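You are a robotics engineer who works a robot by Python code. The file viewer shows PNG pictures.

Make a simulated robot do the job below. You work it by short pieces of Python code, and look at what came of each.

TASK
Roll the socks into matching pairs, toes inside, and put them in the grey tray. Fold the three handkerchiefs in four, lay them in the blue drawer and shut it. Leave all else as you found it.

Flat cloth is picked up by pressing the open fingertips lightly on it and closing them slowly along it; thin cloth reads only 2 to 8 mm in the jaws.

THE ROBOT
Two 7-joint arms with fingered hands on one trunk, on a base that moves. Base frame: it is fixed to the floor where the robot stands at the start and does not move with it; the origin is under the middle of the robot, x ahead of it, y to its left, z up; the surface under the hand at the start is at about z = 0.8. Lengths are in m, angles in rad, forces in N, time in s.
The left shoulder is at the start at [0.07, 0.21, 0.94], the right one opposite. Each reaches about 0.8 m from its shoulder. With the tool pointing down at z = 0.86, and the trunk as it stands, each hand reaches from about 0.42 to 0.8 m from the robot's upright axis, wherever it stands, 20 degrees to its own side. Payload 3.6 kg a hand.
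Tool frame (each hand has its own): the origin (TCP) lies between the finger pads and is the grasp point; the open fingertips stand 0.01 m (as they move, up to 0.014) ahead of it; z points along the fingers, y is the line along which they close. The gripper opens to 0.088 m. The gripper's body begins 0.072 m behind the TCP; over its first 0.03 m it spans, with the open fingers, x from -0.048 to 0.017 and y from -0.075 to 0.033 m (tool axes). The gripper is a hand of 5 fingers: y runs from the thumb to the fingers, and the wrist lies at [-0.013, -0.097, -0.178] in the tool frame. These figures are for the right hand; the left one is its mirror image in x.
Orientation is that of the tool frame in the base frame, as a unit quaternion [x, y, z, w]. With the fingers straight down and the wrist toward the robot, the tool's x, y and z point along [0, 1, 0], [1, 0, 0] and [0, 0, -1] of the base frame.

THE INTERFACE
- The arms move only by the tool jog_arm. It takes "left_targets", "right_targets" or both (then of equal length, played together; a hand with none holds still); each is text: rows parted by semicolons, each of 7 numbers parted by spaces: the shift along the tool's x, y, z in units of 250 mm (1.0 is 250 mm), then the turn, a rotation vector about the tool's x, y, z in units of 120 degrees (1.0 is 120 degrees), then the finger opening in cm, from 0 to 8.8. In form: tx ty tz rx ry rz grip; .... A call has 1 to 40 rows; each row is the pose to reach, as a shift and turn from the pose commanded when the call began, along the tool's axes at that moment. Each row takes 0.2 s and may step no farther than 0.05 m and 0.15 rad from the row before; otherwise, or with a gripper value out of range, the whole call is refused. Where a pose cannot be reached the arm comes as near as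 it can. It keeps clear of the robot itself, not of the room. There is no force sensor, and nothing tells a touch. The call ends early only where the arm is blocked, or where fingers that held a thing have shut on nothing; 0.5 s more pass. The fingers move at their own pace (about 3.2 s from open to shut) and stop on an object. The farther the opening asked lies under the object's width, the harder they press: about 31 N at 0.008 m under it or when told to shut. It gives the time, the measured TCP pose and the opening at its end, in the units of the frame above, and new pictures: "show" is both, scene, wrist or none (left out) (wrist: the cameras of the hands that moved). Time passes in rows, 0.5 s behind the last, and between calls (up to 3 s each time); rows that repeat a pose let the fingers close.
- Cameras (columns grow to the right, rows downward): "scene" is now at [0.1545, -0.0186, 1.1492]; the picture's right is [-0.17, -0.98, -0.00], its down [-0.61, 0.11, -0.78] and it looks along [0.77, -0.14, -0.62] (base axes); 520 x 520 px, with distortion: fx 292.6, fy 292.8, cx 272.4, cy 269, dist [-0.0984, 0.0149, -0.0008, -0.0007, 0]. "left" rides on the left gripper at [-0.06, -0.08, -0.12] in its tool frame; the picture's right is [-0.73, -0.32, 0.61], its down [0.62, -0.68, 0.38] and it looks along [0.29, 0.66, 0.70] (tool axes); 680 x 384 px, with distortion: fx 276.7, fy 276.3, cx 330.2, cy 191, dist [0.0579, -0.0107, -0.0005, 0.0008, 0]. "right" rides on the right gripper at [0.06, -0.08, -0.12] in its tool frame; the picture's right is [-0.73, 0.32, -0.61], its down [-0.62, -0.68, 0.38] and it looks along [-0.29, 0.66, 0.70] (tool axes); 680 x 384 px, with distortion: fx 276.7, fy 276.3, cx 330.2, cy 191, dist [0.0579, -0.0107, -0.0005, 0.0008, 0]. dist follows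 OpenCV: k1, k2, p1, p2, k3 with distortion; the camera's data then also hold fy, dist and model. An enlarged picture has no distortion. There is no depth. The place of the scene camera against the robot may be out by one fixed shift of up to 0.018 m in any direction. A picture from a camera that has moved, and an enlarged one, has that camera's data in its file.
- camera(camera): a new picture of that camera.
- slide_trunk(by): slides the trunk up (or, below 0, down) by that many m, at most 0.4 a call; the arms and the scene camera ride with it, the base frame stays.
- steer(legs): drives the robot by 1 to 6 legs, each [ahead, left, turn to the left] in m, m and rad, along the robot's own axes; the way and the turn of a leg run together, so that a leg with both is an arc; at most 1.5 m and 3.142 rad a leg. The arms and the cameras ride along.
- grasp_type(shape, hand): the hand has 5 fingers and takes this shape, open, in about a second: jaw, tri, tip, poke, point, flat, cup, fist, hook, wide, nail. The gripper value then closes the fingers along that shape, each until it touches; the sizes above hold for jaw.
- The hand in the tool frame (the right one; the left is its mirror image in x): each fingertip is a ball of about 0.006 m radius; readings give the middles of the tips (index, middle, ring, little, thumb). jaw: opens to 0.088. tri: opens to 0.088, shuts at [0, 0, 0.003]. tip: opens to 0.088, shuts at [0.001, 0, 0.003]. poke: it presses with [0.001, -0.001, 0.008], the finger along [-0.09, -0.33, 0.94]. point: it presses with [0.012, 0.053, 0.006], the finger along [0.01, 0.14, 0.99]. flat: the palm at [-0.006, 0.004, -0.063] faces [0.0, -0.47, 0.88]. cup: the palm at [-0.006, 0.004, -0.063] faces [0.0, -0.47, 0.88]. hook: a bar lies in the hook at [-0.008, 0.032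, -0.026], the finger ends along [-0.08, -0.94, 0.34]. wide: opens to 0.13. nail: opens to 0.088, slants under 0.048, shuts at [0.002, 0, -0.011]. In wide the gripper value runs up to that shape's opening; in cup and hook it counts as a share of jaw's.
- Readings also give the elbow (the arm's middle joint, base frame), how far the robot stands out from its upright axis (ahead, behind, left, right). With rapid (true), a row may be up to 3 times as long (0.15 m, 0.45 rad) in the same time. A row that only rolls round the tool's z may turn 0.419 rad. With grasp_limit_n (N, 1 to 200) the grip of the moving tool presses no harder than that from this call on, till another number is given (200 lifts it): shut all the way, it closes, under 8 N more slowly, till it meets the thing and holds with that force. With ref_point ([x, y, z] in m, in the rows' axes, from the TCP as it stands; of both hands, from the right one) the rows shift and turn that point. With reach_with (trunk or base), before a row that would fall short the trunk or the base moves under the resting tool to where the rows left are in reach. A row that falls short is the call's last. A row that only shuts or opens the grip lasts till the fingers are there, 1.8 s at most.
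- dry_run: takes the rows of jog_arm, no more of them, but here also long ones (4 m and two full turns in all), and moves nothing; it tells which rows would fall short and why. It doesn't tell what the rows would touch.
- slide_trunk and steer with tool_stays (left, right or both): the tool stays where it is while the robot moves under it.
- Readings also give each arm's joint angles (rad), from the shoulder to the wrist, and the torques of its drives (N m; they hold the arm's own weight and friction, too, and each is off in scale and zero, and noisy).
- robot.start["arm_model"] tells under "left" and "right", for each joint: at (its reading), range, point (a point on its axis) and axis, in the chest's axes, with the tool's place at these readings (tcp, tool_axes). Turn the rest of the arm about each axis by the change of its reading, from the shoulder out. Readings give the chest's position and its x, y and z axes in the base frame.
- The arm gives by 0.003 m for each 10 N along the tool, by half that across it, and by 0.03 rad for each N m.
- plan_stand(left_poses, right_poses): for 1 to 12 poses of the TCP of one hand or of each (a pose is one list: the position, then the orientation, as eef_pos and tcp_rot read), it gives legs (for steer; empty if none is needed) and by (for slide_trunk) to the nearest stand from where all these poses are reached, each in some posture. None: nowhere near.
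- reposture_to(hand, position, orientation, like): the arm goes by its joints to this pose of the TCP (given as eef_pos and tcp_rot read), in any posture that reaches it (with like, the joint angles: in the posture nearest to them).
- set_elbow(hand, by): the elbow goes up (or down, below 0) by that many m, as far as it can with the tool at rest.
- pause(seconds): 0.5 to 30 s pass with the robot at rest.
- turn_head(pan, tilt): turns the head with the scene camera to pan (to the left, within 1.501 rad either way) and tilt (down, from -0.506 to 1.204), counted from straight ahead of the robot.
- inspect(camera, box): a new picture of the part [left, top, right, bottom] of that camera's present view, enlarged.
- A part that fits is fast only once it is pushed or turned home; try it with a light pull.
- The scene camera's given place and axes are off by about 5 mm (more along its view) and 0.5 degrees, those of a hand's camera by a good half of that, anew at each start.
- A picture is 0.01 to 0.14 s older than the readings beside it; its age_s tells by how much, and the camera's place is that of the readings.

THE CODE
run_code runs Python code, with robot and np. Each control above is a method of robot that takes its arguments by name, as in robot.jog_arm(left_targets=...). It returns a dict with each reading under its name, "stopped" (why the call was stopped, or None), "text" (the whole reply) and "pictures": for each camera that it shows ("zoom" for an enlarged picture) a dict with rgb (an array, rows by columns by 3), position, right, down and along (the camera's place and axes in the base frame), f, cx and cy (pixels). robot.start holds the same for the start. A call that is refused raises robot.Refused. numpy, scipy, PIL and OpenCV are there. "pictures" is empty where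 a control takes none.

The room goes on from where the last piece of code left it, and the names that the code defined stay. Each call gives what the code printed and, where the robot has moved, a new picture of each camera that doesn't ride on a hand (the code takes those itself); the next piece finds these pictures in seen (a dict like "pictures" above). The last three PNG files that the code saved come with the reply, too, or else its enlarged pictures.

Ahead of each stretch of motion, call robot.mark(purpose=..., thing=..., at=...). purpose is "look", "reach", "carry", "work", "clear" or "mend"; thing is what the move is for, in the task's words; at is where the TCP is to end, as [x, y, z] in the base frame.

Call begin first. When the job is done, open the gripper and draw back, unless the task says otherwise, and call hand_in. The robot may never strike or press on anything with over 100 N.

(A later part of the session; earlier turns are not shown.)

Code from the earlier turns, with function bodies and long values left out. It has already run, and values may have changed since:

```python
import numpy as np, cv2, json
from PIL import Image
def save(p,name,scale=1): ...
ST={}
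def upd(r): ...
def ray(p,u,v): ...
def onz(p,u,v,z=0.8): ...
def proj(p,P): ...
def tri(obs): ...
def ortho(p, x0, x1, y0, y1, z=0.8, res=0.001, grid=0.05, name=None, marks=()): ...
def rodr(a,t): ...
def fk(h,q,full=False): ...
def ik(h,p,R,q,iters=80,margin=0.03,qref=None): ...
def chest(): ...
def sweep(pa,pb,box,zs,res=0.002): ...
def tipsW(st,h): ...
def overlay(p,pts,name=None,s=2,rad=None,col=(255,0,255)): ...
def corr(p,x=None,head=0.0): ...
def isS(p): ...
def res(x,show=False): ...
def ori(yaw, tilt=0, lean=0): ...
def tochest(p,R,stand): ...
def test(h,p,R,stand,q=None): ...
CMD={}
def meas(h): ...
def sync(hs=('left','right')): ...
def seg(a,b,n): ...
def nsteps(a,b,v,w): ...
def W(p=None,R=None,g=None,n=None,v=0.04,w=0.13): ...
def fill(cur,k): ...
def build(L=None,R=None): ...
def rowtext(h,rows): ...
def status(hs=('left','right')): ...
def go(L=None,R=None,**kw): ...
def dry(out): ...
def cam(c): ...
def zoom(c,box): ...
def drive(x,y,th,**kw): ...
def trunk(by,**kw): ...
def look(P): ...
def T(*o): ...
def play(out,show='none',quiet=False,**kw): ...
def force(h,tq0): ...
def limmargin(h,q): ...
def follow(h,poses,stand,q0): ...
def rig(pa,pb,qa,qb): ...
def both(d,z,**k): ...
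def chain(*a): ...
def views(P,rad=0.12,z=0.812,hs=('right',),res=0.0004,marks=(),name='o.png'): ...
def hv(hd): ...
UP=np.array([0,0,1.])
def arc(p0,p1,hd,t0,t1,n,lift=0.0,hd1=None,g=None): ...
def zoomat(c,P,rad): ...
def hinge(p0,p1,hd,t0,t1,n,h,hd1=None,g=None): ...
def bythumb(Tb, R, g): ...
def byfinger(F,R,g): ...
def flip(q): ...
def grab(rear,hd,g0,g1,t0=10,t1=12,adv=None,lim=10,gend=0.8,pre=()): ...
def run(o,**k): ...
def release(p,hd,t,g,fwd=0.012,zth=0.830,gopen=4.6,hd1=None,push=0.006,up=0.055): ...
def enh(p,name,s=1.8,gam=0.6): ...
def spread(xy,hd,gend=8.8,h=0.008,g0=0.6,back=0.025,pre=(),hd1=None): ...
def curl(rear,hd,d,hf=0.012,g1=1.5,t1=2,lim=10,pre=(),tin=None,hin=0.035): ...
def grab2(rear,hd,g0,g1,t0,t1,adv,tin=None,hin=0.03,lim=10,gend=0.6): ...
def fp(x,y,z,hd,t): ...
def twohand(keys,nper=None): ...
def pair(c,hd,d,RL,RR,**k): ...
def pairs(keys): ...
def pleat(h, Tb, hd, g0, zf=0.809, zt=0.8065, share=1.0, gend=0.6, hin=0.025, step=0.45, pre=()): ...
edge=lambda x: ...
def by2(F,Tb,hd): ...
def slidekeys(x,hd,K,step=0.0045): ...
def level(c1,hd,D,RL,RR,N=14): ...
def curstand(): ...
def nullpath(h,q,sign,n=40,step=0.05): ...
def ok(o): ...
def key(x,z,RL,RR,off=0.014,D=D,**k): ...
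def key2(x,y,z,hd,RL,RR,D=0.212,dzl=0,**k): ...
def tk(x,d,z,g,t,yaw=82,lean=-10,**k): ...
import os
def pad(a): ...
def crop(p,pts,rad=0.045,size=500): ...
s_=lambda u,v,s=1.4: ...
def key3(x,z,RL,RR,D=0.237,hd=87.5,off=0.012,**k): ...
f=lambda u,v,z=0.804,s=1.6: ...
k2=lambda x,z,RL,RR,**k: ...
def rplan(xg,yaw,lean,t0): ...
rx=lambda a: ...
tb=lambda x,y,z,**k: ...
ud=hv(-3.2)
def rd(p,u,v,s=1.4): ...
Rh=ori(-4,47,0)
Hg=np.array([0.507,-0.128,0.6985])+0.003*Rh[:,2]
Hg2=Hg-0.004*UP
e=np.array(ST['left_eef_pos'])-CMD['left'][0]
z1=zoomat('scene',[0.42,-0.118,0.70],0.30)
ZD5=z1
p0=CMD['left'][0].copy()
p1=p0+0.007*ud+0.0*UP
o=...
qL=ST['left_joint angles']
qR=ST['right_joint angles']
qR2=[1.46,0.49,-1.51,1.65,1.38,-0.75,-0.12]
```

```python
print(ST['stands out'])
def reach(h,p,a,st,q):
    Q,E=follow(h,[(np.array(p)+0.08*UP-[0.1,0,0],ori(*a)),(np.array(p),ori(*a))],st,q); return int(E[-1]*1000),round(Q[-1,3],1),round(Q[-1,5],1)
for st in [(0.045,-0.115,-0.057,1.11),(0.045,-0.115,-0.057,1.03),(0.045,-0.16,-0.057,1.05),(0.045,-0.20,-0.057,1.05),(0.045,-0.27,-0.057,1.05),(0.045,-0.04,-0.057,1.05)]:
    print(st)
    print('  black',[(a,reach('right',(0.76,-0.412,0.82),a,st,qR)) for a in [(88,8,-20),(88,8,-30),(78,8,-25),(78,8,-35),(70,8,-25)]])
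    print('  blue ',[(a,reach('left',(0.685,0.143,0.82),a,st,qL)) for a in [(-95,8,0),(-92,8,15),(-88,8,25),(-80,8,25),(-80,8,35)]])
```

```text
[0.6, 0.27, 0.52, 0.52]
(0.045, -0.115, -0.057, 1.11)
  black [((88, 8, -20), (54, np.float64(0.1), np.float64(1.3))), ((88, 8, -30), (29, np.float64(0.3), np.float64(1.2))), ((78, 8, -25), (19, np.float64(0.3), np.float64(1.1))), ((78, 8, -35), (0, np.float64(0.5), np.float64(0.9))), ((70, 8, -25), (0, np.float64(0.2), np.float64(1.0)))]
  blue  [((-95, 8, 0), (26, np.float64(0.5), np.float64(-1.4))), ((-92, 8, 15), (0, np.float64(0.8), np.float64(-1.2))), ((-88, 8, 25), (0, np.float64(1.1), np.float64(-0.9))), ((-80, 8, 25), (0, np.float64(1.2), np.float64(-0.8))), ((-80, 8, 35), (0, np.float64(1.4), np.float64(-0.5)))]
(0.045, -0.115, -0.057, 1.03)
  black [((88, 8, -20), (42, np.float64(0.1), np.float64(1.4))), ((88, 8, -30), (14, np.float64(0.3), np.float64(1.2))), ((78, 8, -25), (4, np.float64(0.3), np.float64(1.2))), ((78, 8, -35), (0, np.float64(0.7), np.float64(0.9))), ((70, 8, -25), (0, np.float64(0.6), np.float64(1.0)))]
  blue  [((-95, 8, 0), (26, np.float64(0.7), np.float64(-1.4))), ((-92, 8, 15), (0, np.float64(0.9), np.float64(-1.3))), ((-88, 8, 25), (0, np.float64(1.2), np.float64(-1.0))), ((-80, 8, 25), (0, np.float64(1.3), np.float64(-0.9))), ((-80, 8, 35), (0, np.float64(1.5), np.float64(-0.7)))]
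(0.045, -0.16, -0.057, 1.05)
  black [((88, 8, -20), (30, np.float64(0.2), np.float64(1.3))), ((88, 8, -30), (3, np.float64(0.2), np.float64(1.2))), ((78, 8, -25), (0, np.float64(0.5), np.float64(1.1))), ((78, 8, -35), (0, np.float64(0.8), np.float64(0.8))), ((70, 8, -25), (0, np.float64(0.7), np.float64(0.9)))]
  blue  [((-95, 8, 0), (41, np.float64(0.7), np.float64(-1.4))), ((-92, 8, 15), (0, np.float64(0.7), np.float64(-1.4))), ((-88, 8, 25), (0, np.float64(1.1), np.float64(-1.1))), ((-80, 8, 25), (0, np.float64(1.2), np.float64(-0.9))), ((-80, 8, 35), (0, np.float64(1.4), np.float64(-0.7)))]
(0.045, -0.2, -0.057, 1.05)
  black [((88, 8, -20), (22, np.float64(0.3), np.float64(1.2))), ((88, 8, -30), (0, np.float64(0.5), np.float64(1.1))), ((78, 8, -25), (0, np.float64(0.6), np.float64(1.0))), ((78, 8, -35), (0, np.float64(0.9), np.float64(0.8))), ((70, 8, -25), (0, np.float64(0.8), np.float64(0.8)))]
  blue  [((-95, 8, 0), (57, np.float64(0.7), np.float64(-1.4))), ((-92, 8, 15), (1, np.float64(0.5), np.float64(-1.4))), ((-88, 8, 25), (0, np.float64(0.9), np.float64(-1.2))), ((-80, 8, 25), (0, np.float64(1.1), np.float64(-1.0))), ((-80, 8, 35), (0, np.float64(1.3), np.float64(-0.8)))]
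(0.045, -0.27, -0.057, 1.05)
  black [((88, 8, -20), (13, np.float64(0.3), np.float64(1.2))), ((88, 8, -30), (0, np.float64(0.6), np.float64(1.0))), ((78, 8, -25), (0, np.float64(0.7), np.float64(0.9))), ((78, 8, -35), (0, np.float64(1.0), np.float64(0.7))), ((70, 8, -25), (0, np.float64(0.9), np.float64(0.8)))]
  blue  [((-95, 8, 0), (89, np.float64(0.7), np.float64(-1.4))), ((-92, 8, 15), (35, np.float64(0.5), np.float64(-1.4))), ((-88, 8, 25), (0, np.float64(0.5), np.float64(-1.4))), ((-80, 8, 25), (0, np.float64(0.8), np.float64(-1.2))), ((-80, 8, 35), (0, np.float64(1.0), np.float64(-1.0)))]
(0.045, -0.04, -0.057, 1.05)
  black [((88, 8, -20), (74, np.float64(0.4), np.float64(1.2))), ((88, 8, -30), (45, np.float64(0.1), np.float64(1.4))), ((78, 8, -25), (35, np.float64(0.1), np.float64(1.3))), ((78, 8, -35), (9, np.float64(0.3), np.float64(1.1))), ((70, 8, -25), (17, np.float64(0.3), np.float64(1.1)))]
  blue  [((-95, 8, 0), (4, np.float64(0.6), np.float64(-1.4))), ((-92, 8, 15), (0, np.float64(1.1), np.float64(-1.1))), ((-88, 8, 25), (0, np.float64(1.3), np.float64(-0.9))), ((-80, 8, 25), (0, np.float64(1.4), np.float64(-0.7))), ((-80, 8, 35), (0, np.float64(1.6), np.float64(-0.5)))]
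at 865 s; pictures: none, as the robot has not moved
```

```python
robot.mark(purpose='reach',thing='red handkerchief',at=[0.585,-0.41,0.82])
drive(0.04,-0.17,-0.057); trunk(-0.05); status()
ps=cam('scene')
z1=zoomat('scene',[0.42,-0.118,0.70],0.30); enh(z1,'s.png',1.8,0.7); ZD6=z1
zr=zoomat('scene',[0.59,-0.37,0.81],0.12); enh(zr,'a.png',1.4,0.7)
zl=zoomat('scene',[0.69,0.10,0.81],0.12); enh(zl,'b.png',1.4,0.7)
```

```text
stand [0.045, -0.1716, -0.068] None
chest [0.0498, -0.1718, 1.0612] None
left p [0.6123 0.0887 0.8798] err mm [0. 0. 0.] 0.0deg w 0.0488 q [ 1.32  1.   -1.23  1.24  2.19 -1.4  -1.31] elb [0.33, 0.265, 1.024]
right p [ 0.5683 -0.3516  0.8997] err mm [0. 0. 0.] 0.0deg w 0.0611 q [ 1.3   0.95 -1.22  1.74 -1.26  1.    2.3 ] elb [0.283, -0.633, 1.018]
at 868 s; pictures: scene, s.png, a.png, b.png
```

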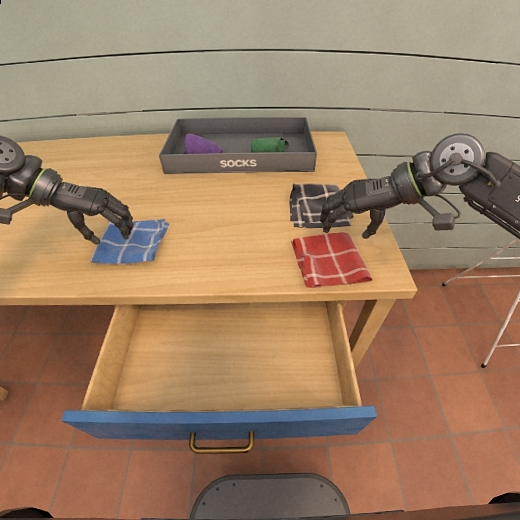

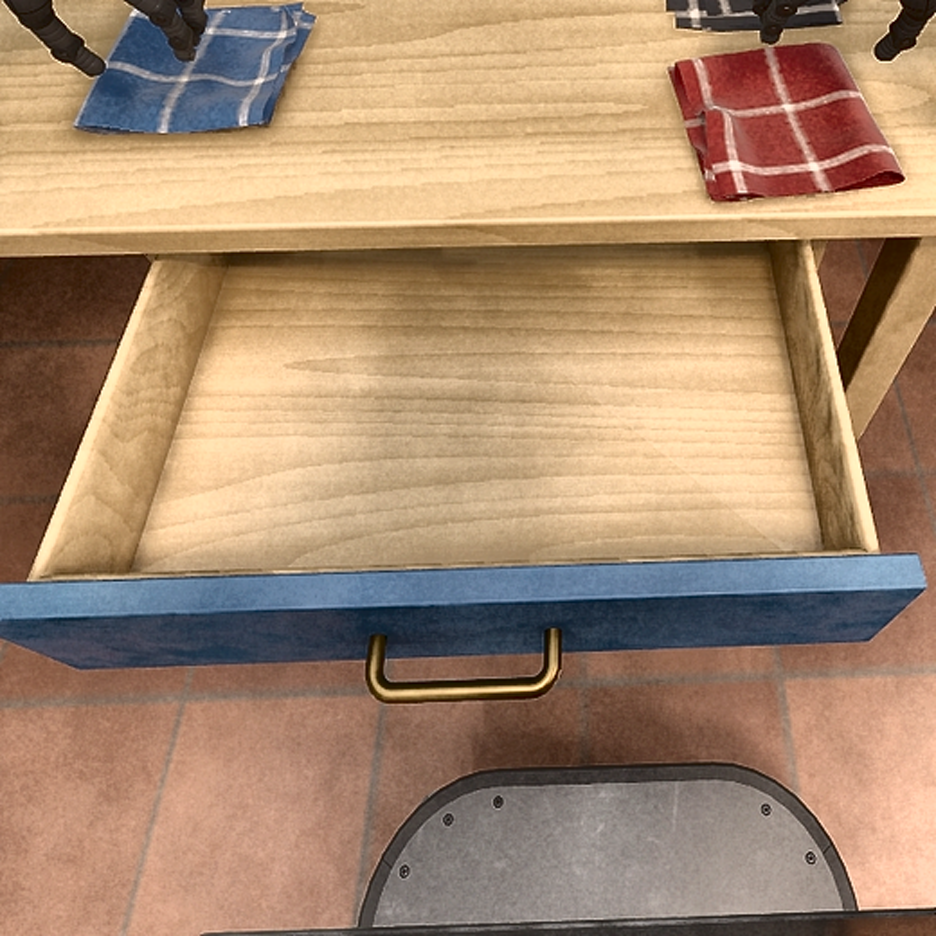

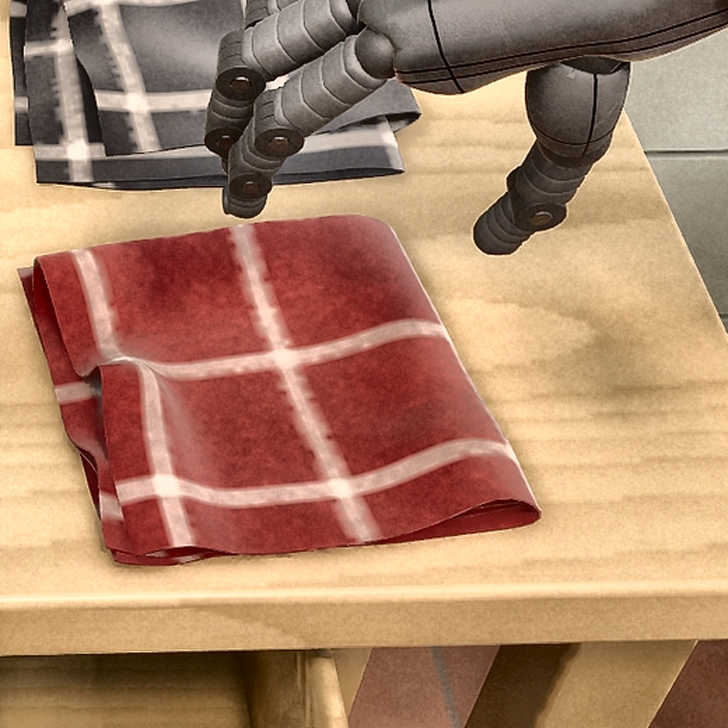

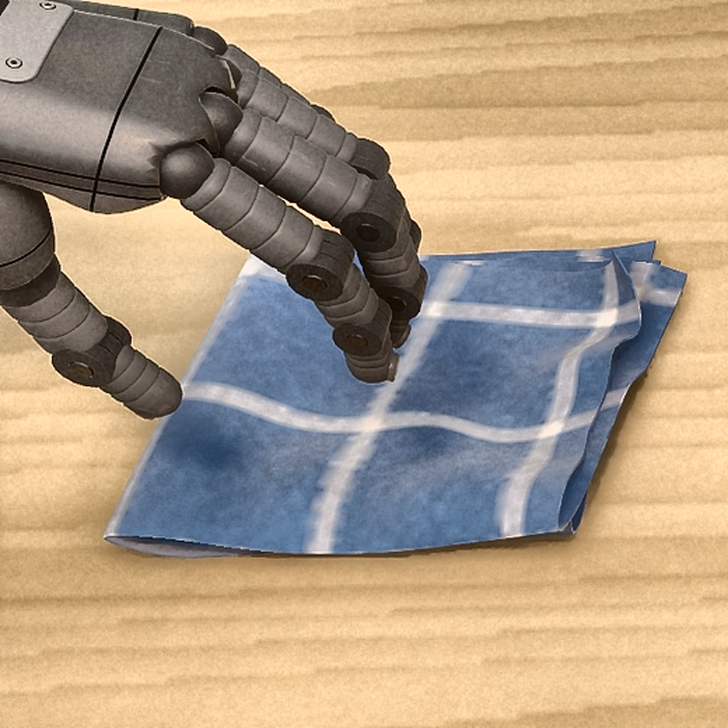

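```python
print('floor'); Fz=T((ZD5,290,421,1.8),(ZD6,290,366,1.8))
print('panel top back R'); T((ZD5,882,526,1.8),(ZD6,918,554,1.8))
zf=Fz[2]
g=lambda u,v,z: np.round(onz(ZD6,*s_(u,v,1.8),z),4)
print('floor L',g(226,266,zf),g(131,570,zf),'floor R',g(768,243,zf),g(822,548,zf))
for z_ in (0.74,0.75): print(z_,'wall top L',g(160,260,z_),g(42,572,z_),'R',g(800,242,z_),g(866,550,z_),'front',g(450,560,z_))
pr=cam('right'); pl=cam('left')
wr=zoomat('right',[0.585,-0.41,0.815],0.085); wl=zoomat('left',[0.685,0.145,0.815],0.085)
enh(pr,'a.png',1.5,0.7); enh(pl,'b.png',1.5,0.7)
print('red spine',[np.round(onz(zr,*s_(u_,v_),0.814),4) for u_,v_ in [(541,512),(447,332),(392,228)]],'free',np.round(onz(zr,*s_(110,560),0.804),4),np.round(onz(zr,*s_(18,270),0.804),4))
print('blue spine',[np.round(onz(zl,*s_(u_,v_),0.814),4) for u_,v_ in [(104,538),(183,392),(245,265)]],'free',np.round(onz(zl,*s_(580,533),0.804),4),np.round(onz(zl,*s_(688,272),0.804),4))
```

```text
floor
[0.5022 0.0367 0.6613] [1.1 1.1]
panel top back R
[ 0.3039 -0.3562  0.7657] [0.7 0.7]
floor L [0.5985 0.1025 0.6613] [0.3667 0.1144 0.6613] floor R [ 0.5808 -0.3491  0.6613] [ 0.3385 -0.3324  0.6613]
0.74 wall top L [0.5526 0.113  0.74  ] [0.346 0.124 0.74 ] R [ 0.5266 -0.3498  0.74  ] [ 0.3147 -0.3363  0.74  ] front [ 0.3312 -0.1014  0.74  ]
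0.75 wall top L [0.5454 0.1073 0.75  ] [0.3428 0.1181 0.75  ] R [ 0.5199 -0.3464  0.75  ] [ 0.3121 -0.3332  0.75  ] front [ 0.3284 -0.1029  0.75  ]
red spine [array([ 0.522 , -0.4074,  0.814 ]), array([ 0.5999, -0.4012,  0.814 ]), array([ 0.6518, -0.3968,  0.814 ])] free [ 0.5231 -0.276   0.804 ] [ 0.6526 -0.2655  0.804 ]
blue spine [array([0.6195, 0.1603, 0.814 ]), array([0.6816, 0.1563, 0.814 ]), array([0.7434, 0.1545, 0.814 ])] free [0.619  0.0271 0.804 ] [0.7395 0.0118 0.804 ]
at 868 s; pictures: a.png, b.png
```

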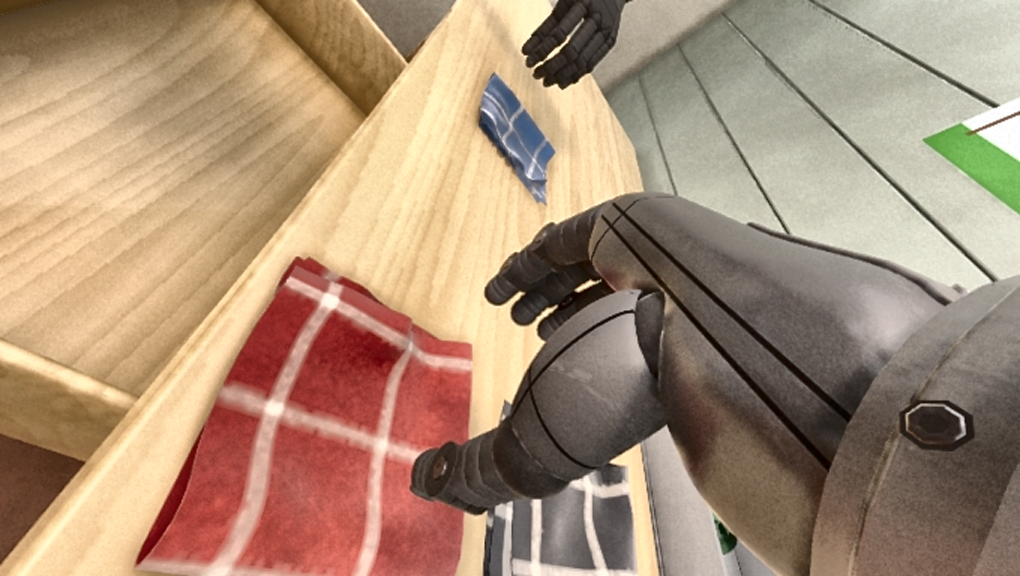

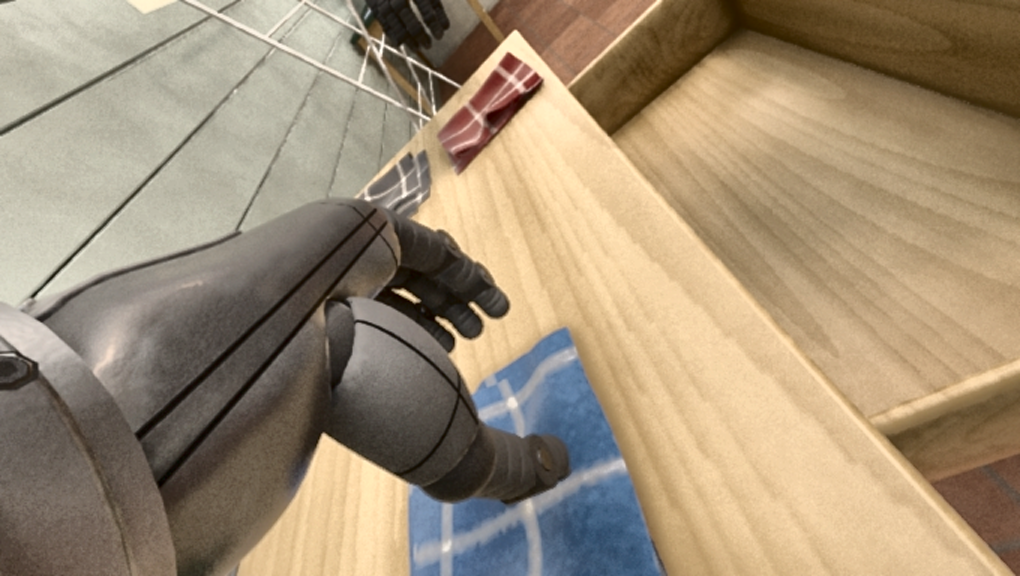

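```python
def sp(A,hd,lean,dt,df,zt,zf):
    u=hv(hd); A=np.array([A[0],A[1],0.]); Tb=A+dt*u+zt*UP; F=A+df*u+zf*UP; s=np.linalg.norm(F-Tb)
    R=ori(hd,np.degrees(np.arcsin((zf-zt)/s)),lean); return (F+Tb)/2-R[:,2]*0.0025,R,float((s-0.0125)*100)
AR=[0.587,-0.405]; AB=[0.682,0.158]
hR,lR,hB,lB=93,-8,-91,15
pR_,RR_,gR_=sp(AR,hR,lR,-0.018,0.034,0.8095,0.8135); pB_,RB_,gB_=sp(AB,hB,lB,-0.018,0.034,0.8095,0.8135)
print(pR_,gR_,pB_,gB_)
robot.mark(purpose='reach',thing='red and blue handkerchiefs',at=pR_.tolist())
o=build(R=[W(pR_+0.035*UP,RR_,gR_,v=0.016)],L=[W(pB_+0.035*UP,RB_,gB_,v=0.016)]); print(ok(o),len(o['left']))
run(o,grasp_limit_n=12)
wr=zoomat('right',[AR[0],AR[1],0.812],0.075); wl=zoomat('left',[AB[0],AB[1],0.812],0.075)
def ov(p,pts,name,s=1.4):
    q=dict(p); q['rgb']=(255*(np.array(p['rgb'])/255.)**0.7); overlay(q,pts,name,s=s,rad=0.0065)
u_=hv(hR); ov(wr,[np.r_[AR,0.8095]-0.018*u_,np.r_[AR,0.8135]+0.034*u_],'a.png')
u_=hv(hB); ov(wl,[np.r_[AB,0.8095]-0.018*u_,np.r_[AB,0.8135]+0.034*u_],'b.png')
```

```text
[ 0.5862 -0.3972  0.814 ] 3.965361924162118 [0.6812 0.1502 0.8139] 3.965361924162121
(True, 'every row is in reach') 7
left p [0.6812 0.1496 0.8482] err mm [-0.  -0.6 -0.7] 0.3deg w 0.0396 q [ 1.38  0.9  -1.35  0.88  2.18 -1.34 -1.73] elb [0.355, 0.242, 1.027]
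right p [ 0.5856 -0.3972  0.8482] err mm [-0.6  0.  -0.8] 0.1deg w 0.04 q [ 1.27  0.85 -1.23  1.43 -1.15  1.25  1.86] elb [0.303, -0.613, 1.003]
at 870 s; pictures: scene, a.png, b.png
```

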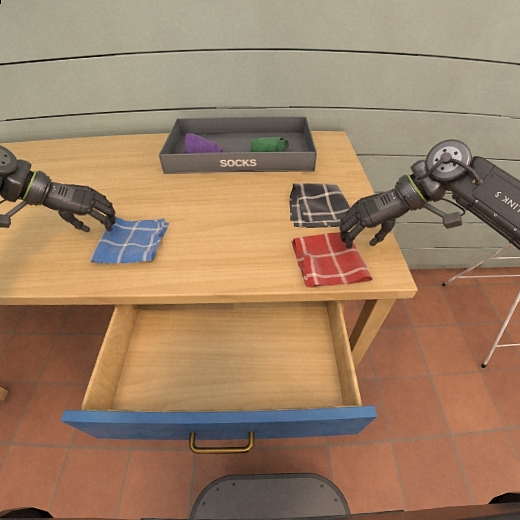

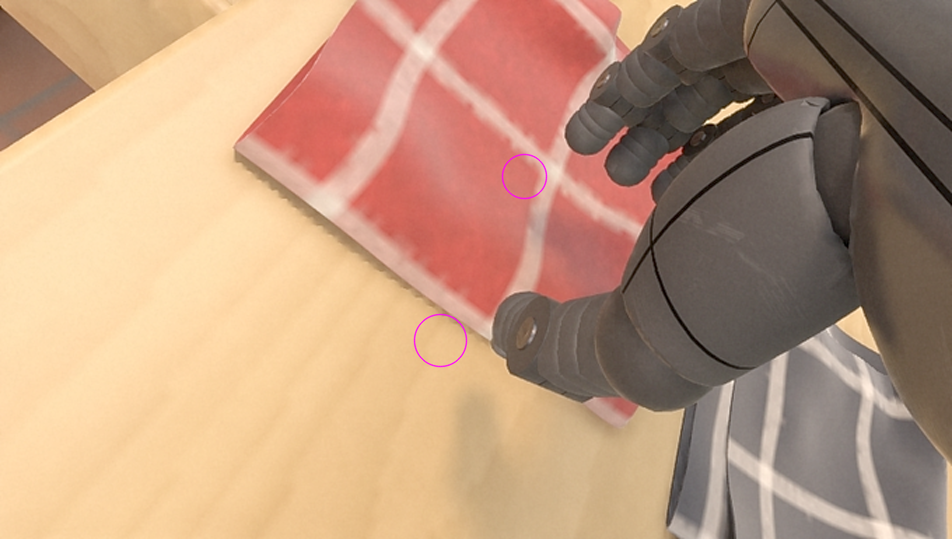

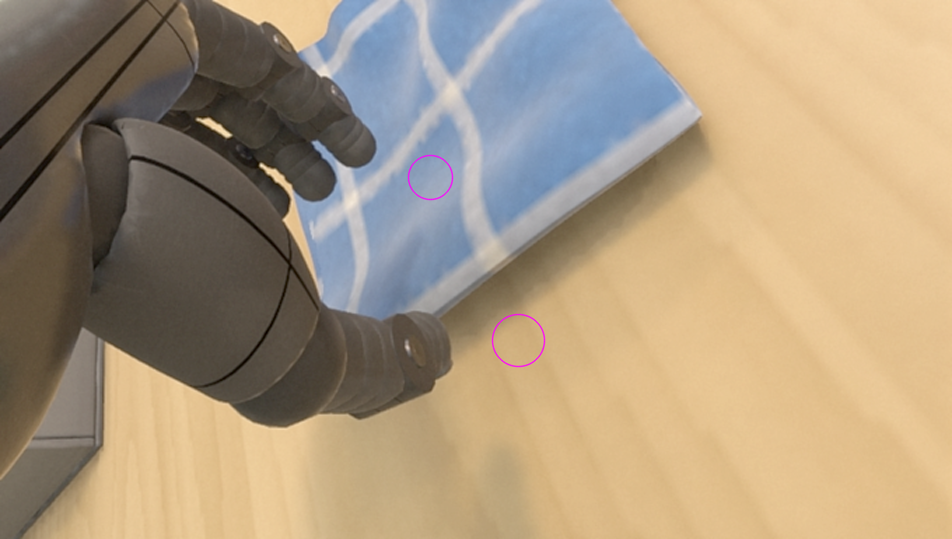

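```python
print('red near'); T((wr,234,148,1.4),(zr,541,512,1.4)); print('red b1'); T((wr,327,208,1.4),(zr,512,452,1.4)); print('red cross'); T((wr,553,170,1.4),(zr,287,357,1.4))
print('red silhouette',[np.round(onz(wr,*s_(u_,v_),0.807),4) for u_,v_ in [(234,150),(400,275),(470,328),(622,427)]])
print('blue near'); T((wl,703,115,1.4),(zl,104,538,1.4)); print('blue b'); T((wl,491,260,1.4),(zl,186,392,1.4)); print('blue cross'); T((wl,452,92,1.4),(zl,373,427,1.4))
print('blue silhouette',[np.round(onz(wl,*s_(u_,v_),0.809),4) for u_,v_ in [(703,117),(600,197),(497,277),(445,315)]])
print(np.round(tipsW(ST,'left'),4)); print(np.round(tipsW(ST,'right'),4))
```

```text
red near
[ 0.5261 -0.4138  0.8043] [3.4 3.4]
red b1
[ 0.5502 -0.4115  0.8054] [3.1 3.1]
red cross
[ 0.6013 -0.3499  0.8028] [1.9 1.9]
red silhouette [array([ 0.5235, -0.4178,  0.807 ]), array([ 0.5713, -0.4155,  0.807 ]), array([ 0.5953, -0.4144,  0.807 ]), array([ 0.6568, -0.4076,  0.807 ])]
blue near
[0.6186 0.1633 0.8109] [3.4 3.4]
blue b
[0.6793 0.1557 0.8128] [2.5 2.5]
blue cross
[0.6667 0.0986 0.8056] [2. 2.]
blue silhouette [array([0.6163, 0.165 , 0.809 ]), array([0.6447, 0.1627, 0.809 ]), array([0.6796, 0.1598, 0.809 ]), array([0.7003, 0.1575, 0.809 ])]
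[[0.6774 0.1231 0.8454]
 [0.6902 0.1236 0.849 ]
 [0.7031 0.1218 0.8563]
 [0.7124 0.1228 0.8684]
 [0.6824 0.1747 0.8431]]
[[ 0.5803 -0.3715  0.8467]
 [ 0.593  -0.3709  0.8483]
 [ 0.6066 -0.3689  0.8525]
 [ 0.6175 -0.369   0.8654]
 [ 0.5876 -0.4217  0.8444]]
at 870 s; pictures: none, as the robot has not moved
```

```python
AR=[0.588,-0.413]; AB=[0.682,0.159]; hR=94; hB=-93
def spinekeys(A,hd,lean,zt=0.809,zf=0.8135,df0=0.034,df1=0.027,N=8):
    p,R,g=sp(A,hd,lean,-0.018,df0,zt,zf); ks=[W(p+0.012*UP,R,g,v=0.01),W(p,v=0.005)]
    for s in np.arange(1,N+1)/N:
        p,R,g=sp(A,hd,lean,-0.018+(df1-0.020+0.018)*s,df0+(df1-df0)*s,zt,zf+0.0*s); ks.append(W(p,R,g,w=0.149))
    ks.append(W(g=0.0,n=3)); return ks
o=build(R=spinekeys(AR,hR,lR),L=spinekeys(AB,hB,lB,zt=0.8098,zf=0.8143)); print(ok(o),len(o['left']))
run(o,grasp_limit_n=12)
wr=zoomat('right',[AR[0],AR[1]+0.02,0.812],0.075); wl=zoomat('left',[AB[0],AB[1]-0.02,0.812],0.075)
zr=zoomat('scene',[0.59,-0.36,0.81],0.11); zl=zoomat('scene',[0.69,0.10,0.81],0.11)
enh(wr,'a.png',1.4,0.7); enh(wl,'b.png',1.4,0.7)
enh(zr,'t1.png',1.4,0.7); enh(zl,'t2.png',1.4,0.7); Image.fromarray(np.hstack([np.array(Image.open('t2.png')),np.array(Image.open('t1.png'))])).save('s.png'); os.remove('t1.png'); os.remove('t2.png')
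print(np.round(tipsW(ST,'left'),4)); print(np.round(tipsW(ST,'right'),4))
```

```text
(True, 'every row is in reach') 17
left p [0.6804 0.1416 0.8139] err mm [-0.1 -1.  -0.5] 0.3deg w 0.0044 q [ 1.27  0.83 -1.26  0.7   2.28 -1.4  -1.9 ] elb [0.364, 0.225, 1.0]
right p [ 0.5866 -0.3965  0.8133] err mm [ 0.1  0.1 -0.4] 0.2deg w 0.0007 q [ 1.15  0.83 -1.18  1.32 -1.03  1.23  1.68] elb [0.299, -0.609, 0.977]
[[0.6751 0.1334 0.8109]
 [0.6898 0.1347 0.816 ]
 [0.7023 0.1367 0.8203]
 [0.7123 0.1404 0.8332]
 [0.6798 0.1467 0.8115]]
[[ 0.5817 -0.3918  0.8109]
 [ 0.5965 -0.3935  0.8133]
 [ 0.6093 -0.3957  0.8156]
 [ 0.6205 -0.3962  0.8283]
 [ 0.5868 -0.3966  0.8133]]
at 876 s; pictures: scene, a.png, b.png, s.png
```

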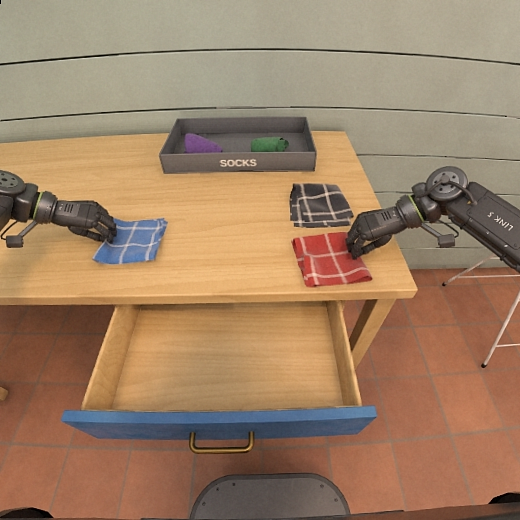

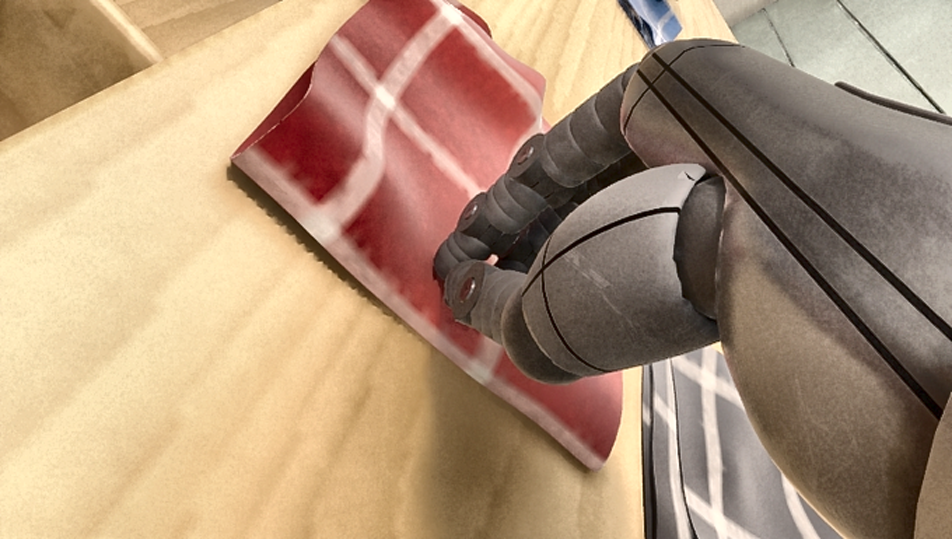

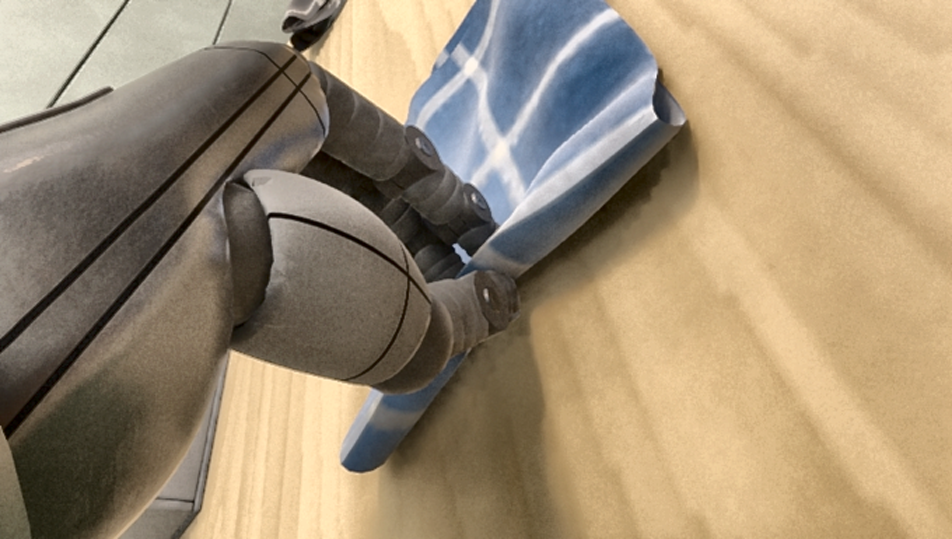

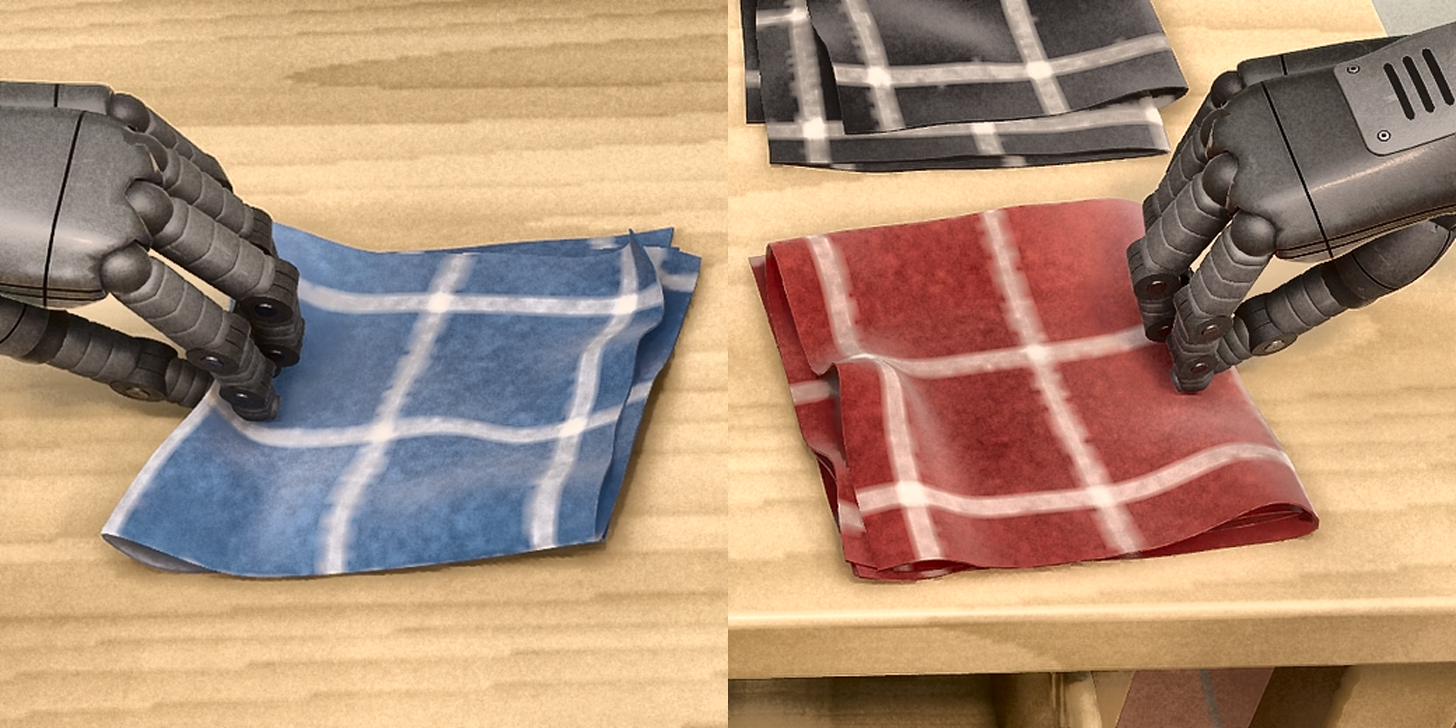

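```python
pL0,RL0,_=CMD['left']; pR0,RR0,_=CMD['right']
pc,Rc,gc=sp([0.594,-0.345],92,-4,-0.033,0.030,0.8103,0.8110); print(pc,gc)
robot.mark(purpose='mend',thing='red handkerchief',at=[0.547,-0.343,0.813])
Rk=[W(pR0+0.012*UP,v=0.005),W(pc+[0,-0.015,0.028],Rc,g=gc,v=0.008),W(pc+0.012*UP,v=0.008),W(pc,v=0.004),W(pc-0.025*ud,v=0.005)]
Lk=[W(pL0+[0,-0.002,0.014],v=0.005),W([0.677,0.125,0.875],ori(-92,12,15),v=0.012),W([0.672,0.105,0.915],ori(-92,12,13),v=0.016),W([0.665,0.085,0.955],ori(-92,12,12),v=0.016),W([0.64,0.06,0.975],ori(-92,10,10),v=0.016)]
o=build(R=Rk,L=Lk); print(ok(o),len(o['left']))
run(o,grasp_limit_n=12)
zr=zoomat('scene',[0.57,-0.35,0.81],0.12); zl=zoomat('scene',[0.64,0.06,0.90],0.12); wr=cam('right'); wl=cam('left')
enh(wr,'a.png',1.4,0.7); enh(wl,'b.png',1.4,0.7)
def two(p1,p2,name):
    enh(p1,'t1.png',1.4,0.7); enh(p2,'t2.png',1.4,0.7); a,b=np.array(Image.open('t1.png')),np.array(Image.open('t2.png')); H=max(len(a),len(b))
    pd=lambda x:np.vstack([x,np.zeros((H-len(x),x.shape[1],3),np.uint8)]); Image.fromarray(np.hstack([pd(a),pd(b)])).save(name); os.remove('t1.png'); os.remove('t2.png')
two(zl,zr,'s.png'); print(np.round(tipsW(ST,'right'),4))
```

```text
[ 0.5939 -0.3465  0.8131] 5.050388876886886
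(True, 'every row is in reach') 19
left p [0.6387 0.059  0.9749] err mm [-1.3 -1.  -0.1] 0.3deg w 0.0044 q [ 1.6   0.97 -1.38  1.25  2.25 -1.36 -1.3 ] elb [0.343, 0.256, 1.075]
right p [ 0.5689 -0.3452  0.8128] err mm [-0.  -0.1 -0.3] 0.2deg w 0.0503 q [ 1.31  0.78 -1.4   1.51 -1.22  1.13  2.03] elb [0.32, -0.597, 1.006]
[[ 0.5636 -0.3142  0.8088]
 [ 0.5769 -0.3135  0.8095]
 [ 0.5908 -0.3129  0.8146]
 [ 0.6031 -0.3106  0.8256]
 [ 0.5701 -0.3767  0.8094]]
at 880 s; pictures: scene, a.png, b.png, s.png
```

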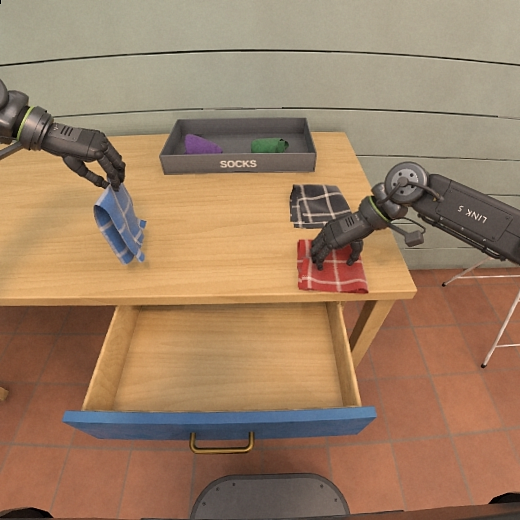

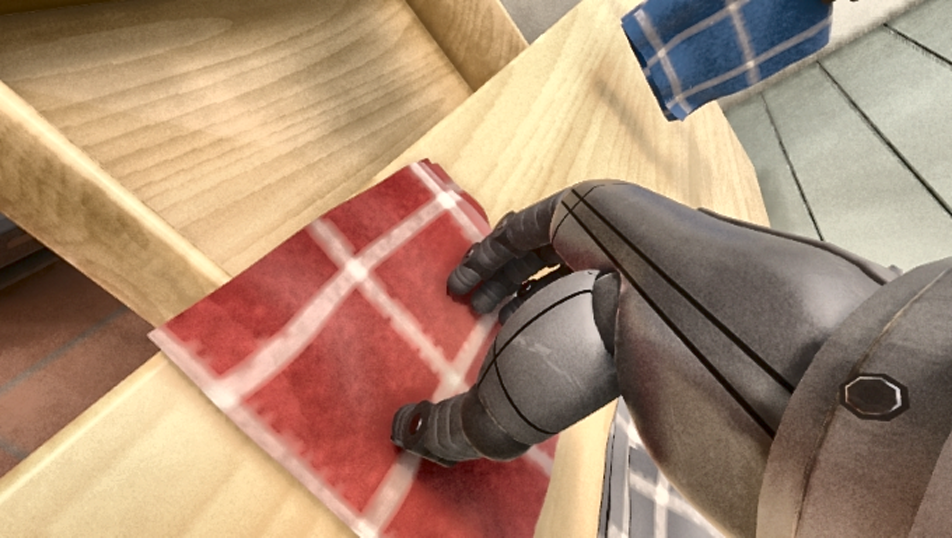

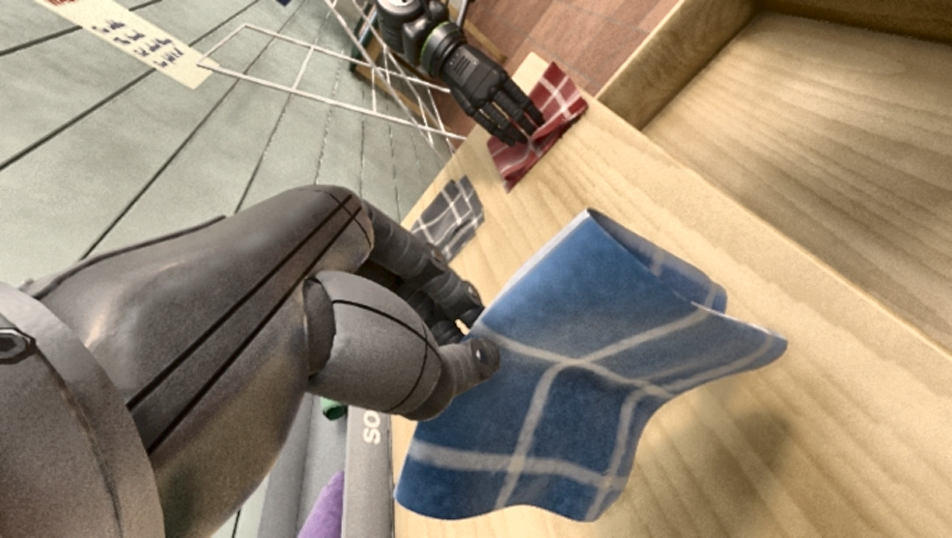

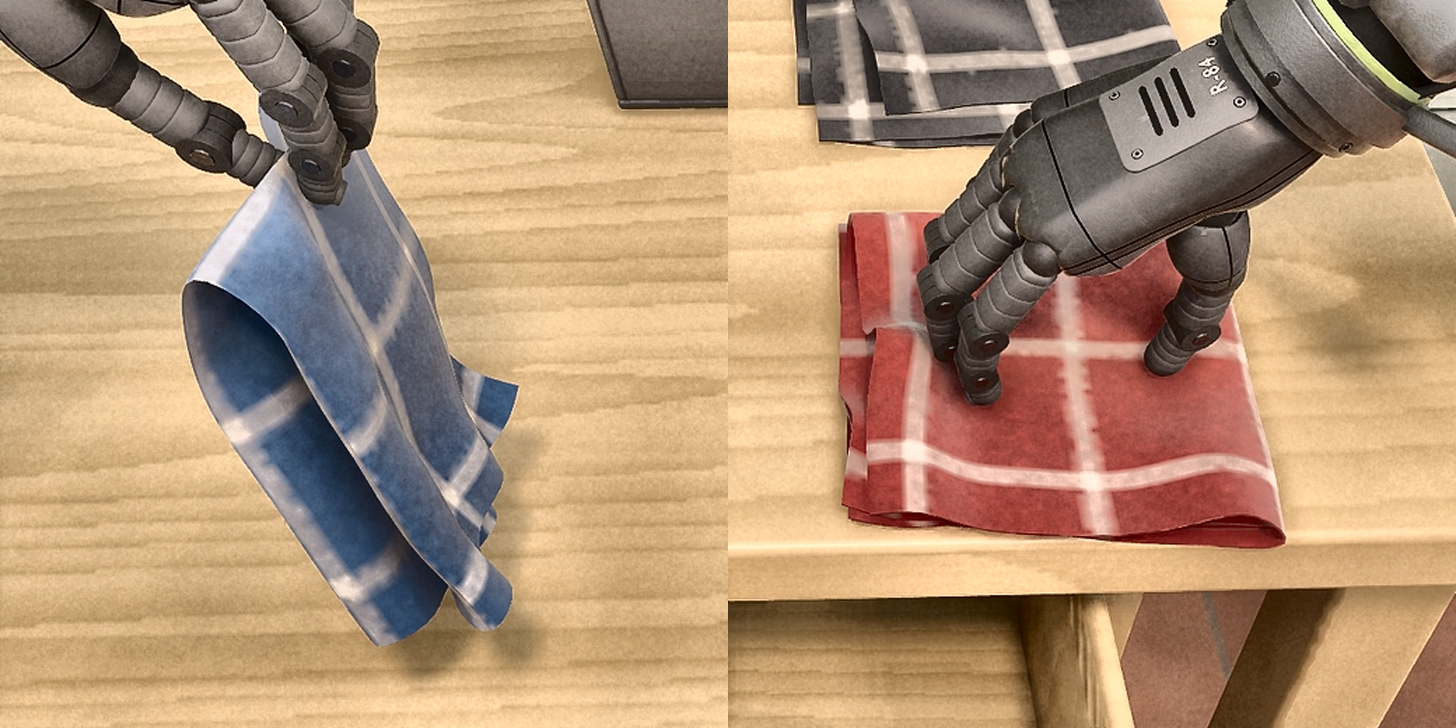

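```python
p0,R0,g0=CMD['right']
R1_=ori(92,-0.8,-4)
o=build(R=[W(p0-0.0006*UP-0.003*ud,R1_,n=1),W(p0-0.0006*UP-0.032*ud,v=0.005)]); print(ok(o))
run(o)
zr=zoomat('scene',[0.55,-0.35,0.81],0.12); wr=cam('right'); enh(zr,'s.png',1.4,0.7); enh(wr,'a.png',1.4,0.7); print(np.round(tipsW(ST,'right'),4))
```

```text
(True, 'every row is in reach')
right p [ 0.5373 -0.3433  0.8121] err mm [ 0.3  0.1 -0.4] 0.3deg w 0.0492 q [ 1.3   0.86 -1.42  1.67 -1.26  1.09  2.12] elb [0.304, -0.614, 1.008]
[[ 0.5309 -0.3122  0.8085]
 [ 0.5452 -0.3116  0.8082]
 [ 0.5591 -0.311   0.8133]
 [ 0.5715 -0.3084  0.8241]
 [ 0.5385 -0.3754  0.8107]]
at 884 s; pictures: scene, s.png, a.png
```

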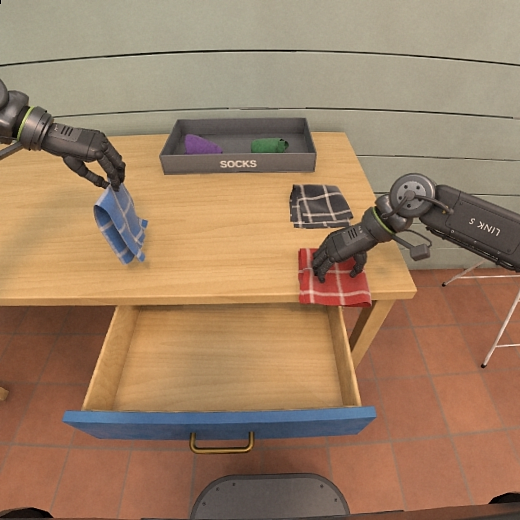

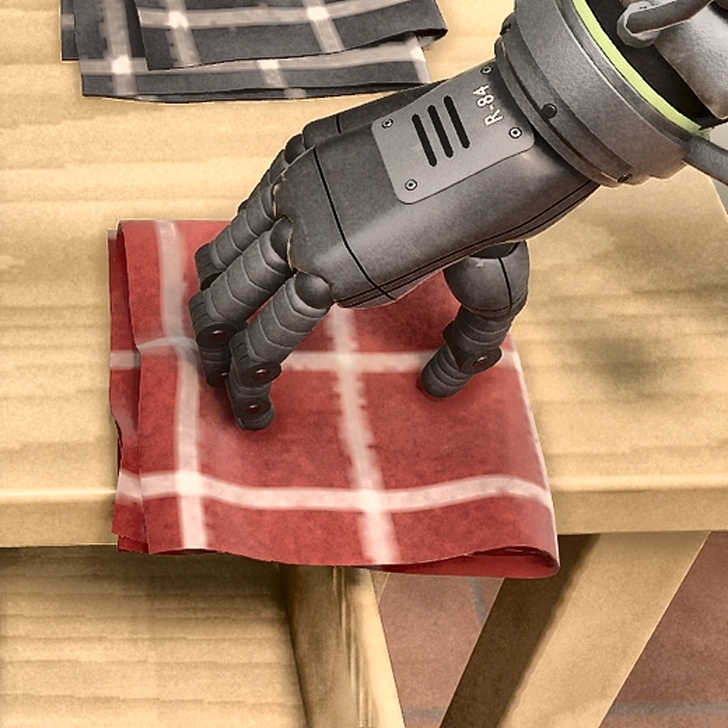

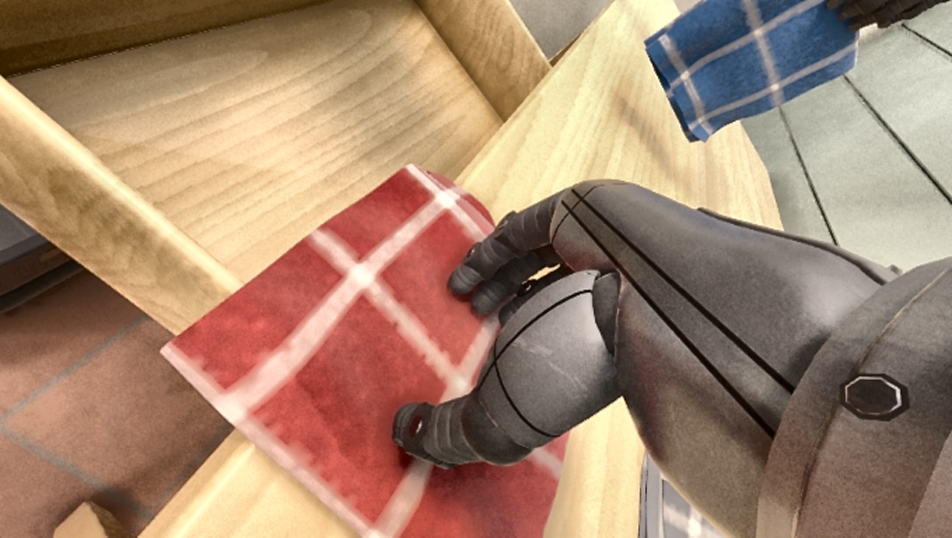

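```python
print('R'); T((zr,559,570,1.4),(wr,160,351,1.4)); print('M'); T((zr,385,562,1.4),(wr,315,235,1.4)); print('L'); T((zr,197,550,1.4),(wr,410,165,1.4))
def tf(x,y,z,g,t,yaw=2,lean=0,**k):
    R=ori(yaw,t,lean); return W(bythumb(np.array([x,y,z]),R,g),R,g,**k)
p0=CMD['right'][0]; yg=-0.338
robot.mark(purpose='reach',thing='red handkerchief',at=[0.497,-0.338,0.81])
for yaw in (0,8,15):
    Rk=[W(p0+0.012*UP,v=0.006),W(p0+[-0.015,0,0.04],ori(75,10,-4),v=0.012),W([0.475,-0.345,0.85],ori(25,34,0),v=0.02),tf(0.452,yg,0.805,5.0,40,yaw,v=0.015),tf(0.455,yg,0.780,5.0,43,yaw,v=0.009),tf(0.489,yg,0.782,5.0,43,yaw,v=0.008)]
    o=build(R=Rk); r_=ok(o); print(yaw,r_,len(o['right']))
    if r_[0]: break
run(o)
zr=zoomat('scene',[0.53,-0.35,0.81],0.12); wr=zoomat('right',[0.50,-0.34,0.80],0.08); enh(zr,'s.png',1.4,0.7); enh(wr,'a.png',1.4,0.7); print(np.round(tipsW(ST,'right'),4))
```

```text
R
[ 0.469  -0.3959  0.7993] [3. 3.]
M
[ 0.4749 -0.3412  0.8024] [2.2 2.2]
L
[ 0.4819 -0.283   0.8073] [1.2 1.2]
0 (False, 'right hand would fall short: row 15, 16, 17, 18, 19, 20, 21, 22, 23, 24, 25 (row 15: joint 4 at its end (1 is at the shoulder); short by 0.003 m and 0.052 rad; another po') 25
8 (False, "right hand would fall short: row 17, 18 (row 17: the arm would meet the robot's body; short by 0.01 m and 0.035 rad; another posture of the arm reaches the last pose; wit") 24
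15 (True, 'every row is in reach') 23
right p [ 0.5092 -0.333   0.8042] err mm [-0.7 -0.6 -0.7] 0.4deg w 0.0514 q [-0.25 -0.03 -0.01  2.32 -2.68  0.75  2.7 ] elb [0.056, -0.375, 0.756]
[[ 0.5327 -0.3218  0.8226]
 [ 0.5365 -0.3348  0.8224]
 [ 0.5375 -0.3492  0.8255]
 [ 0.5358 -0.3633  0.8343]
 [ 0.4884 -0.3382  0.7801]]
at 890 s; pictures: scene, s.png, a.png
```

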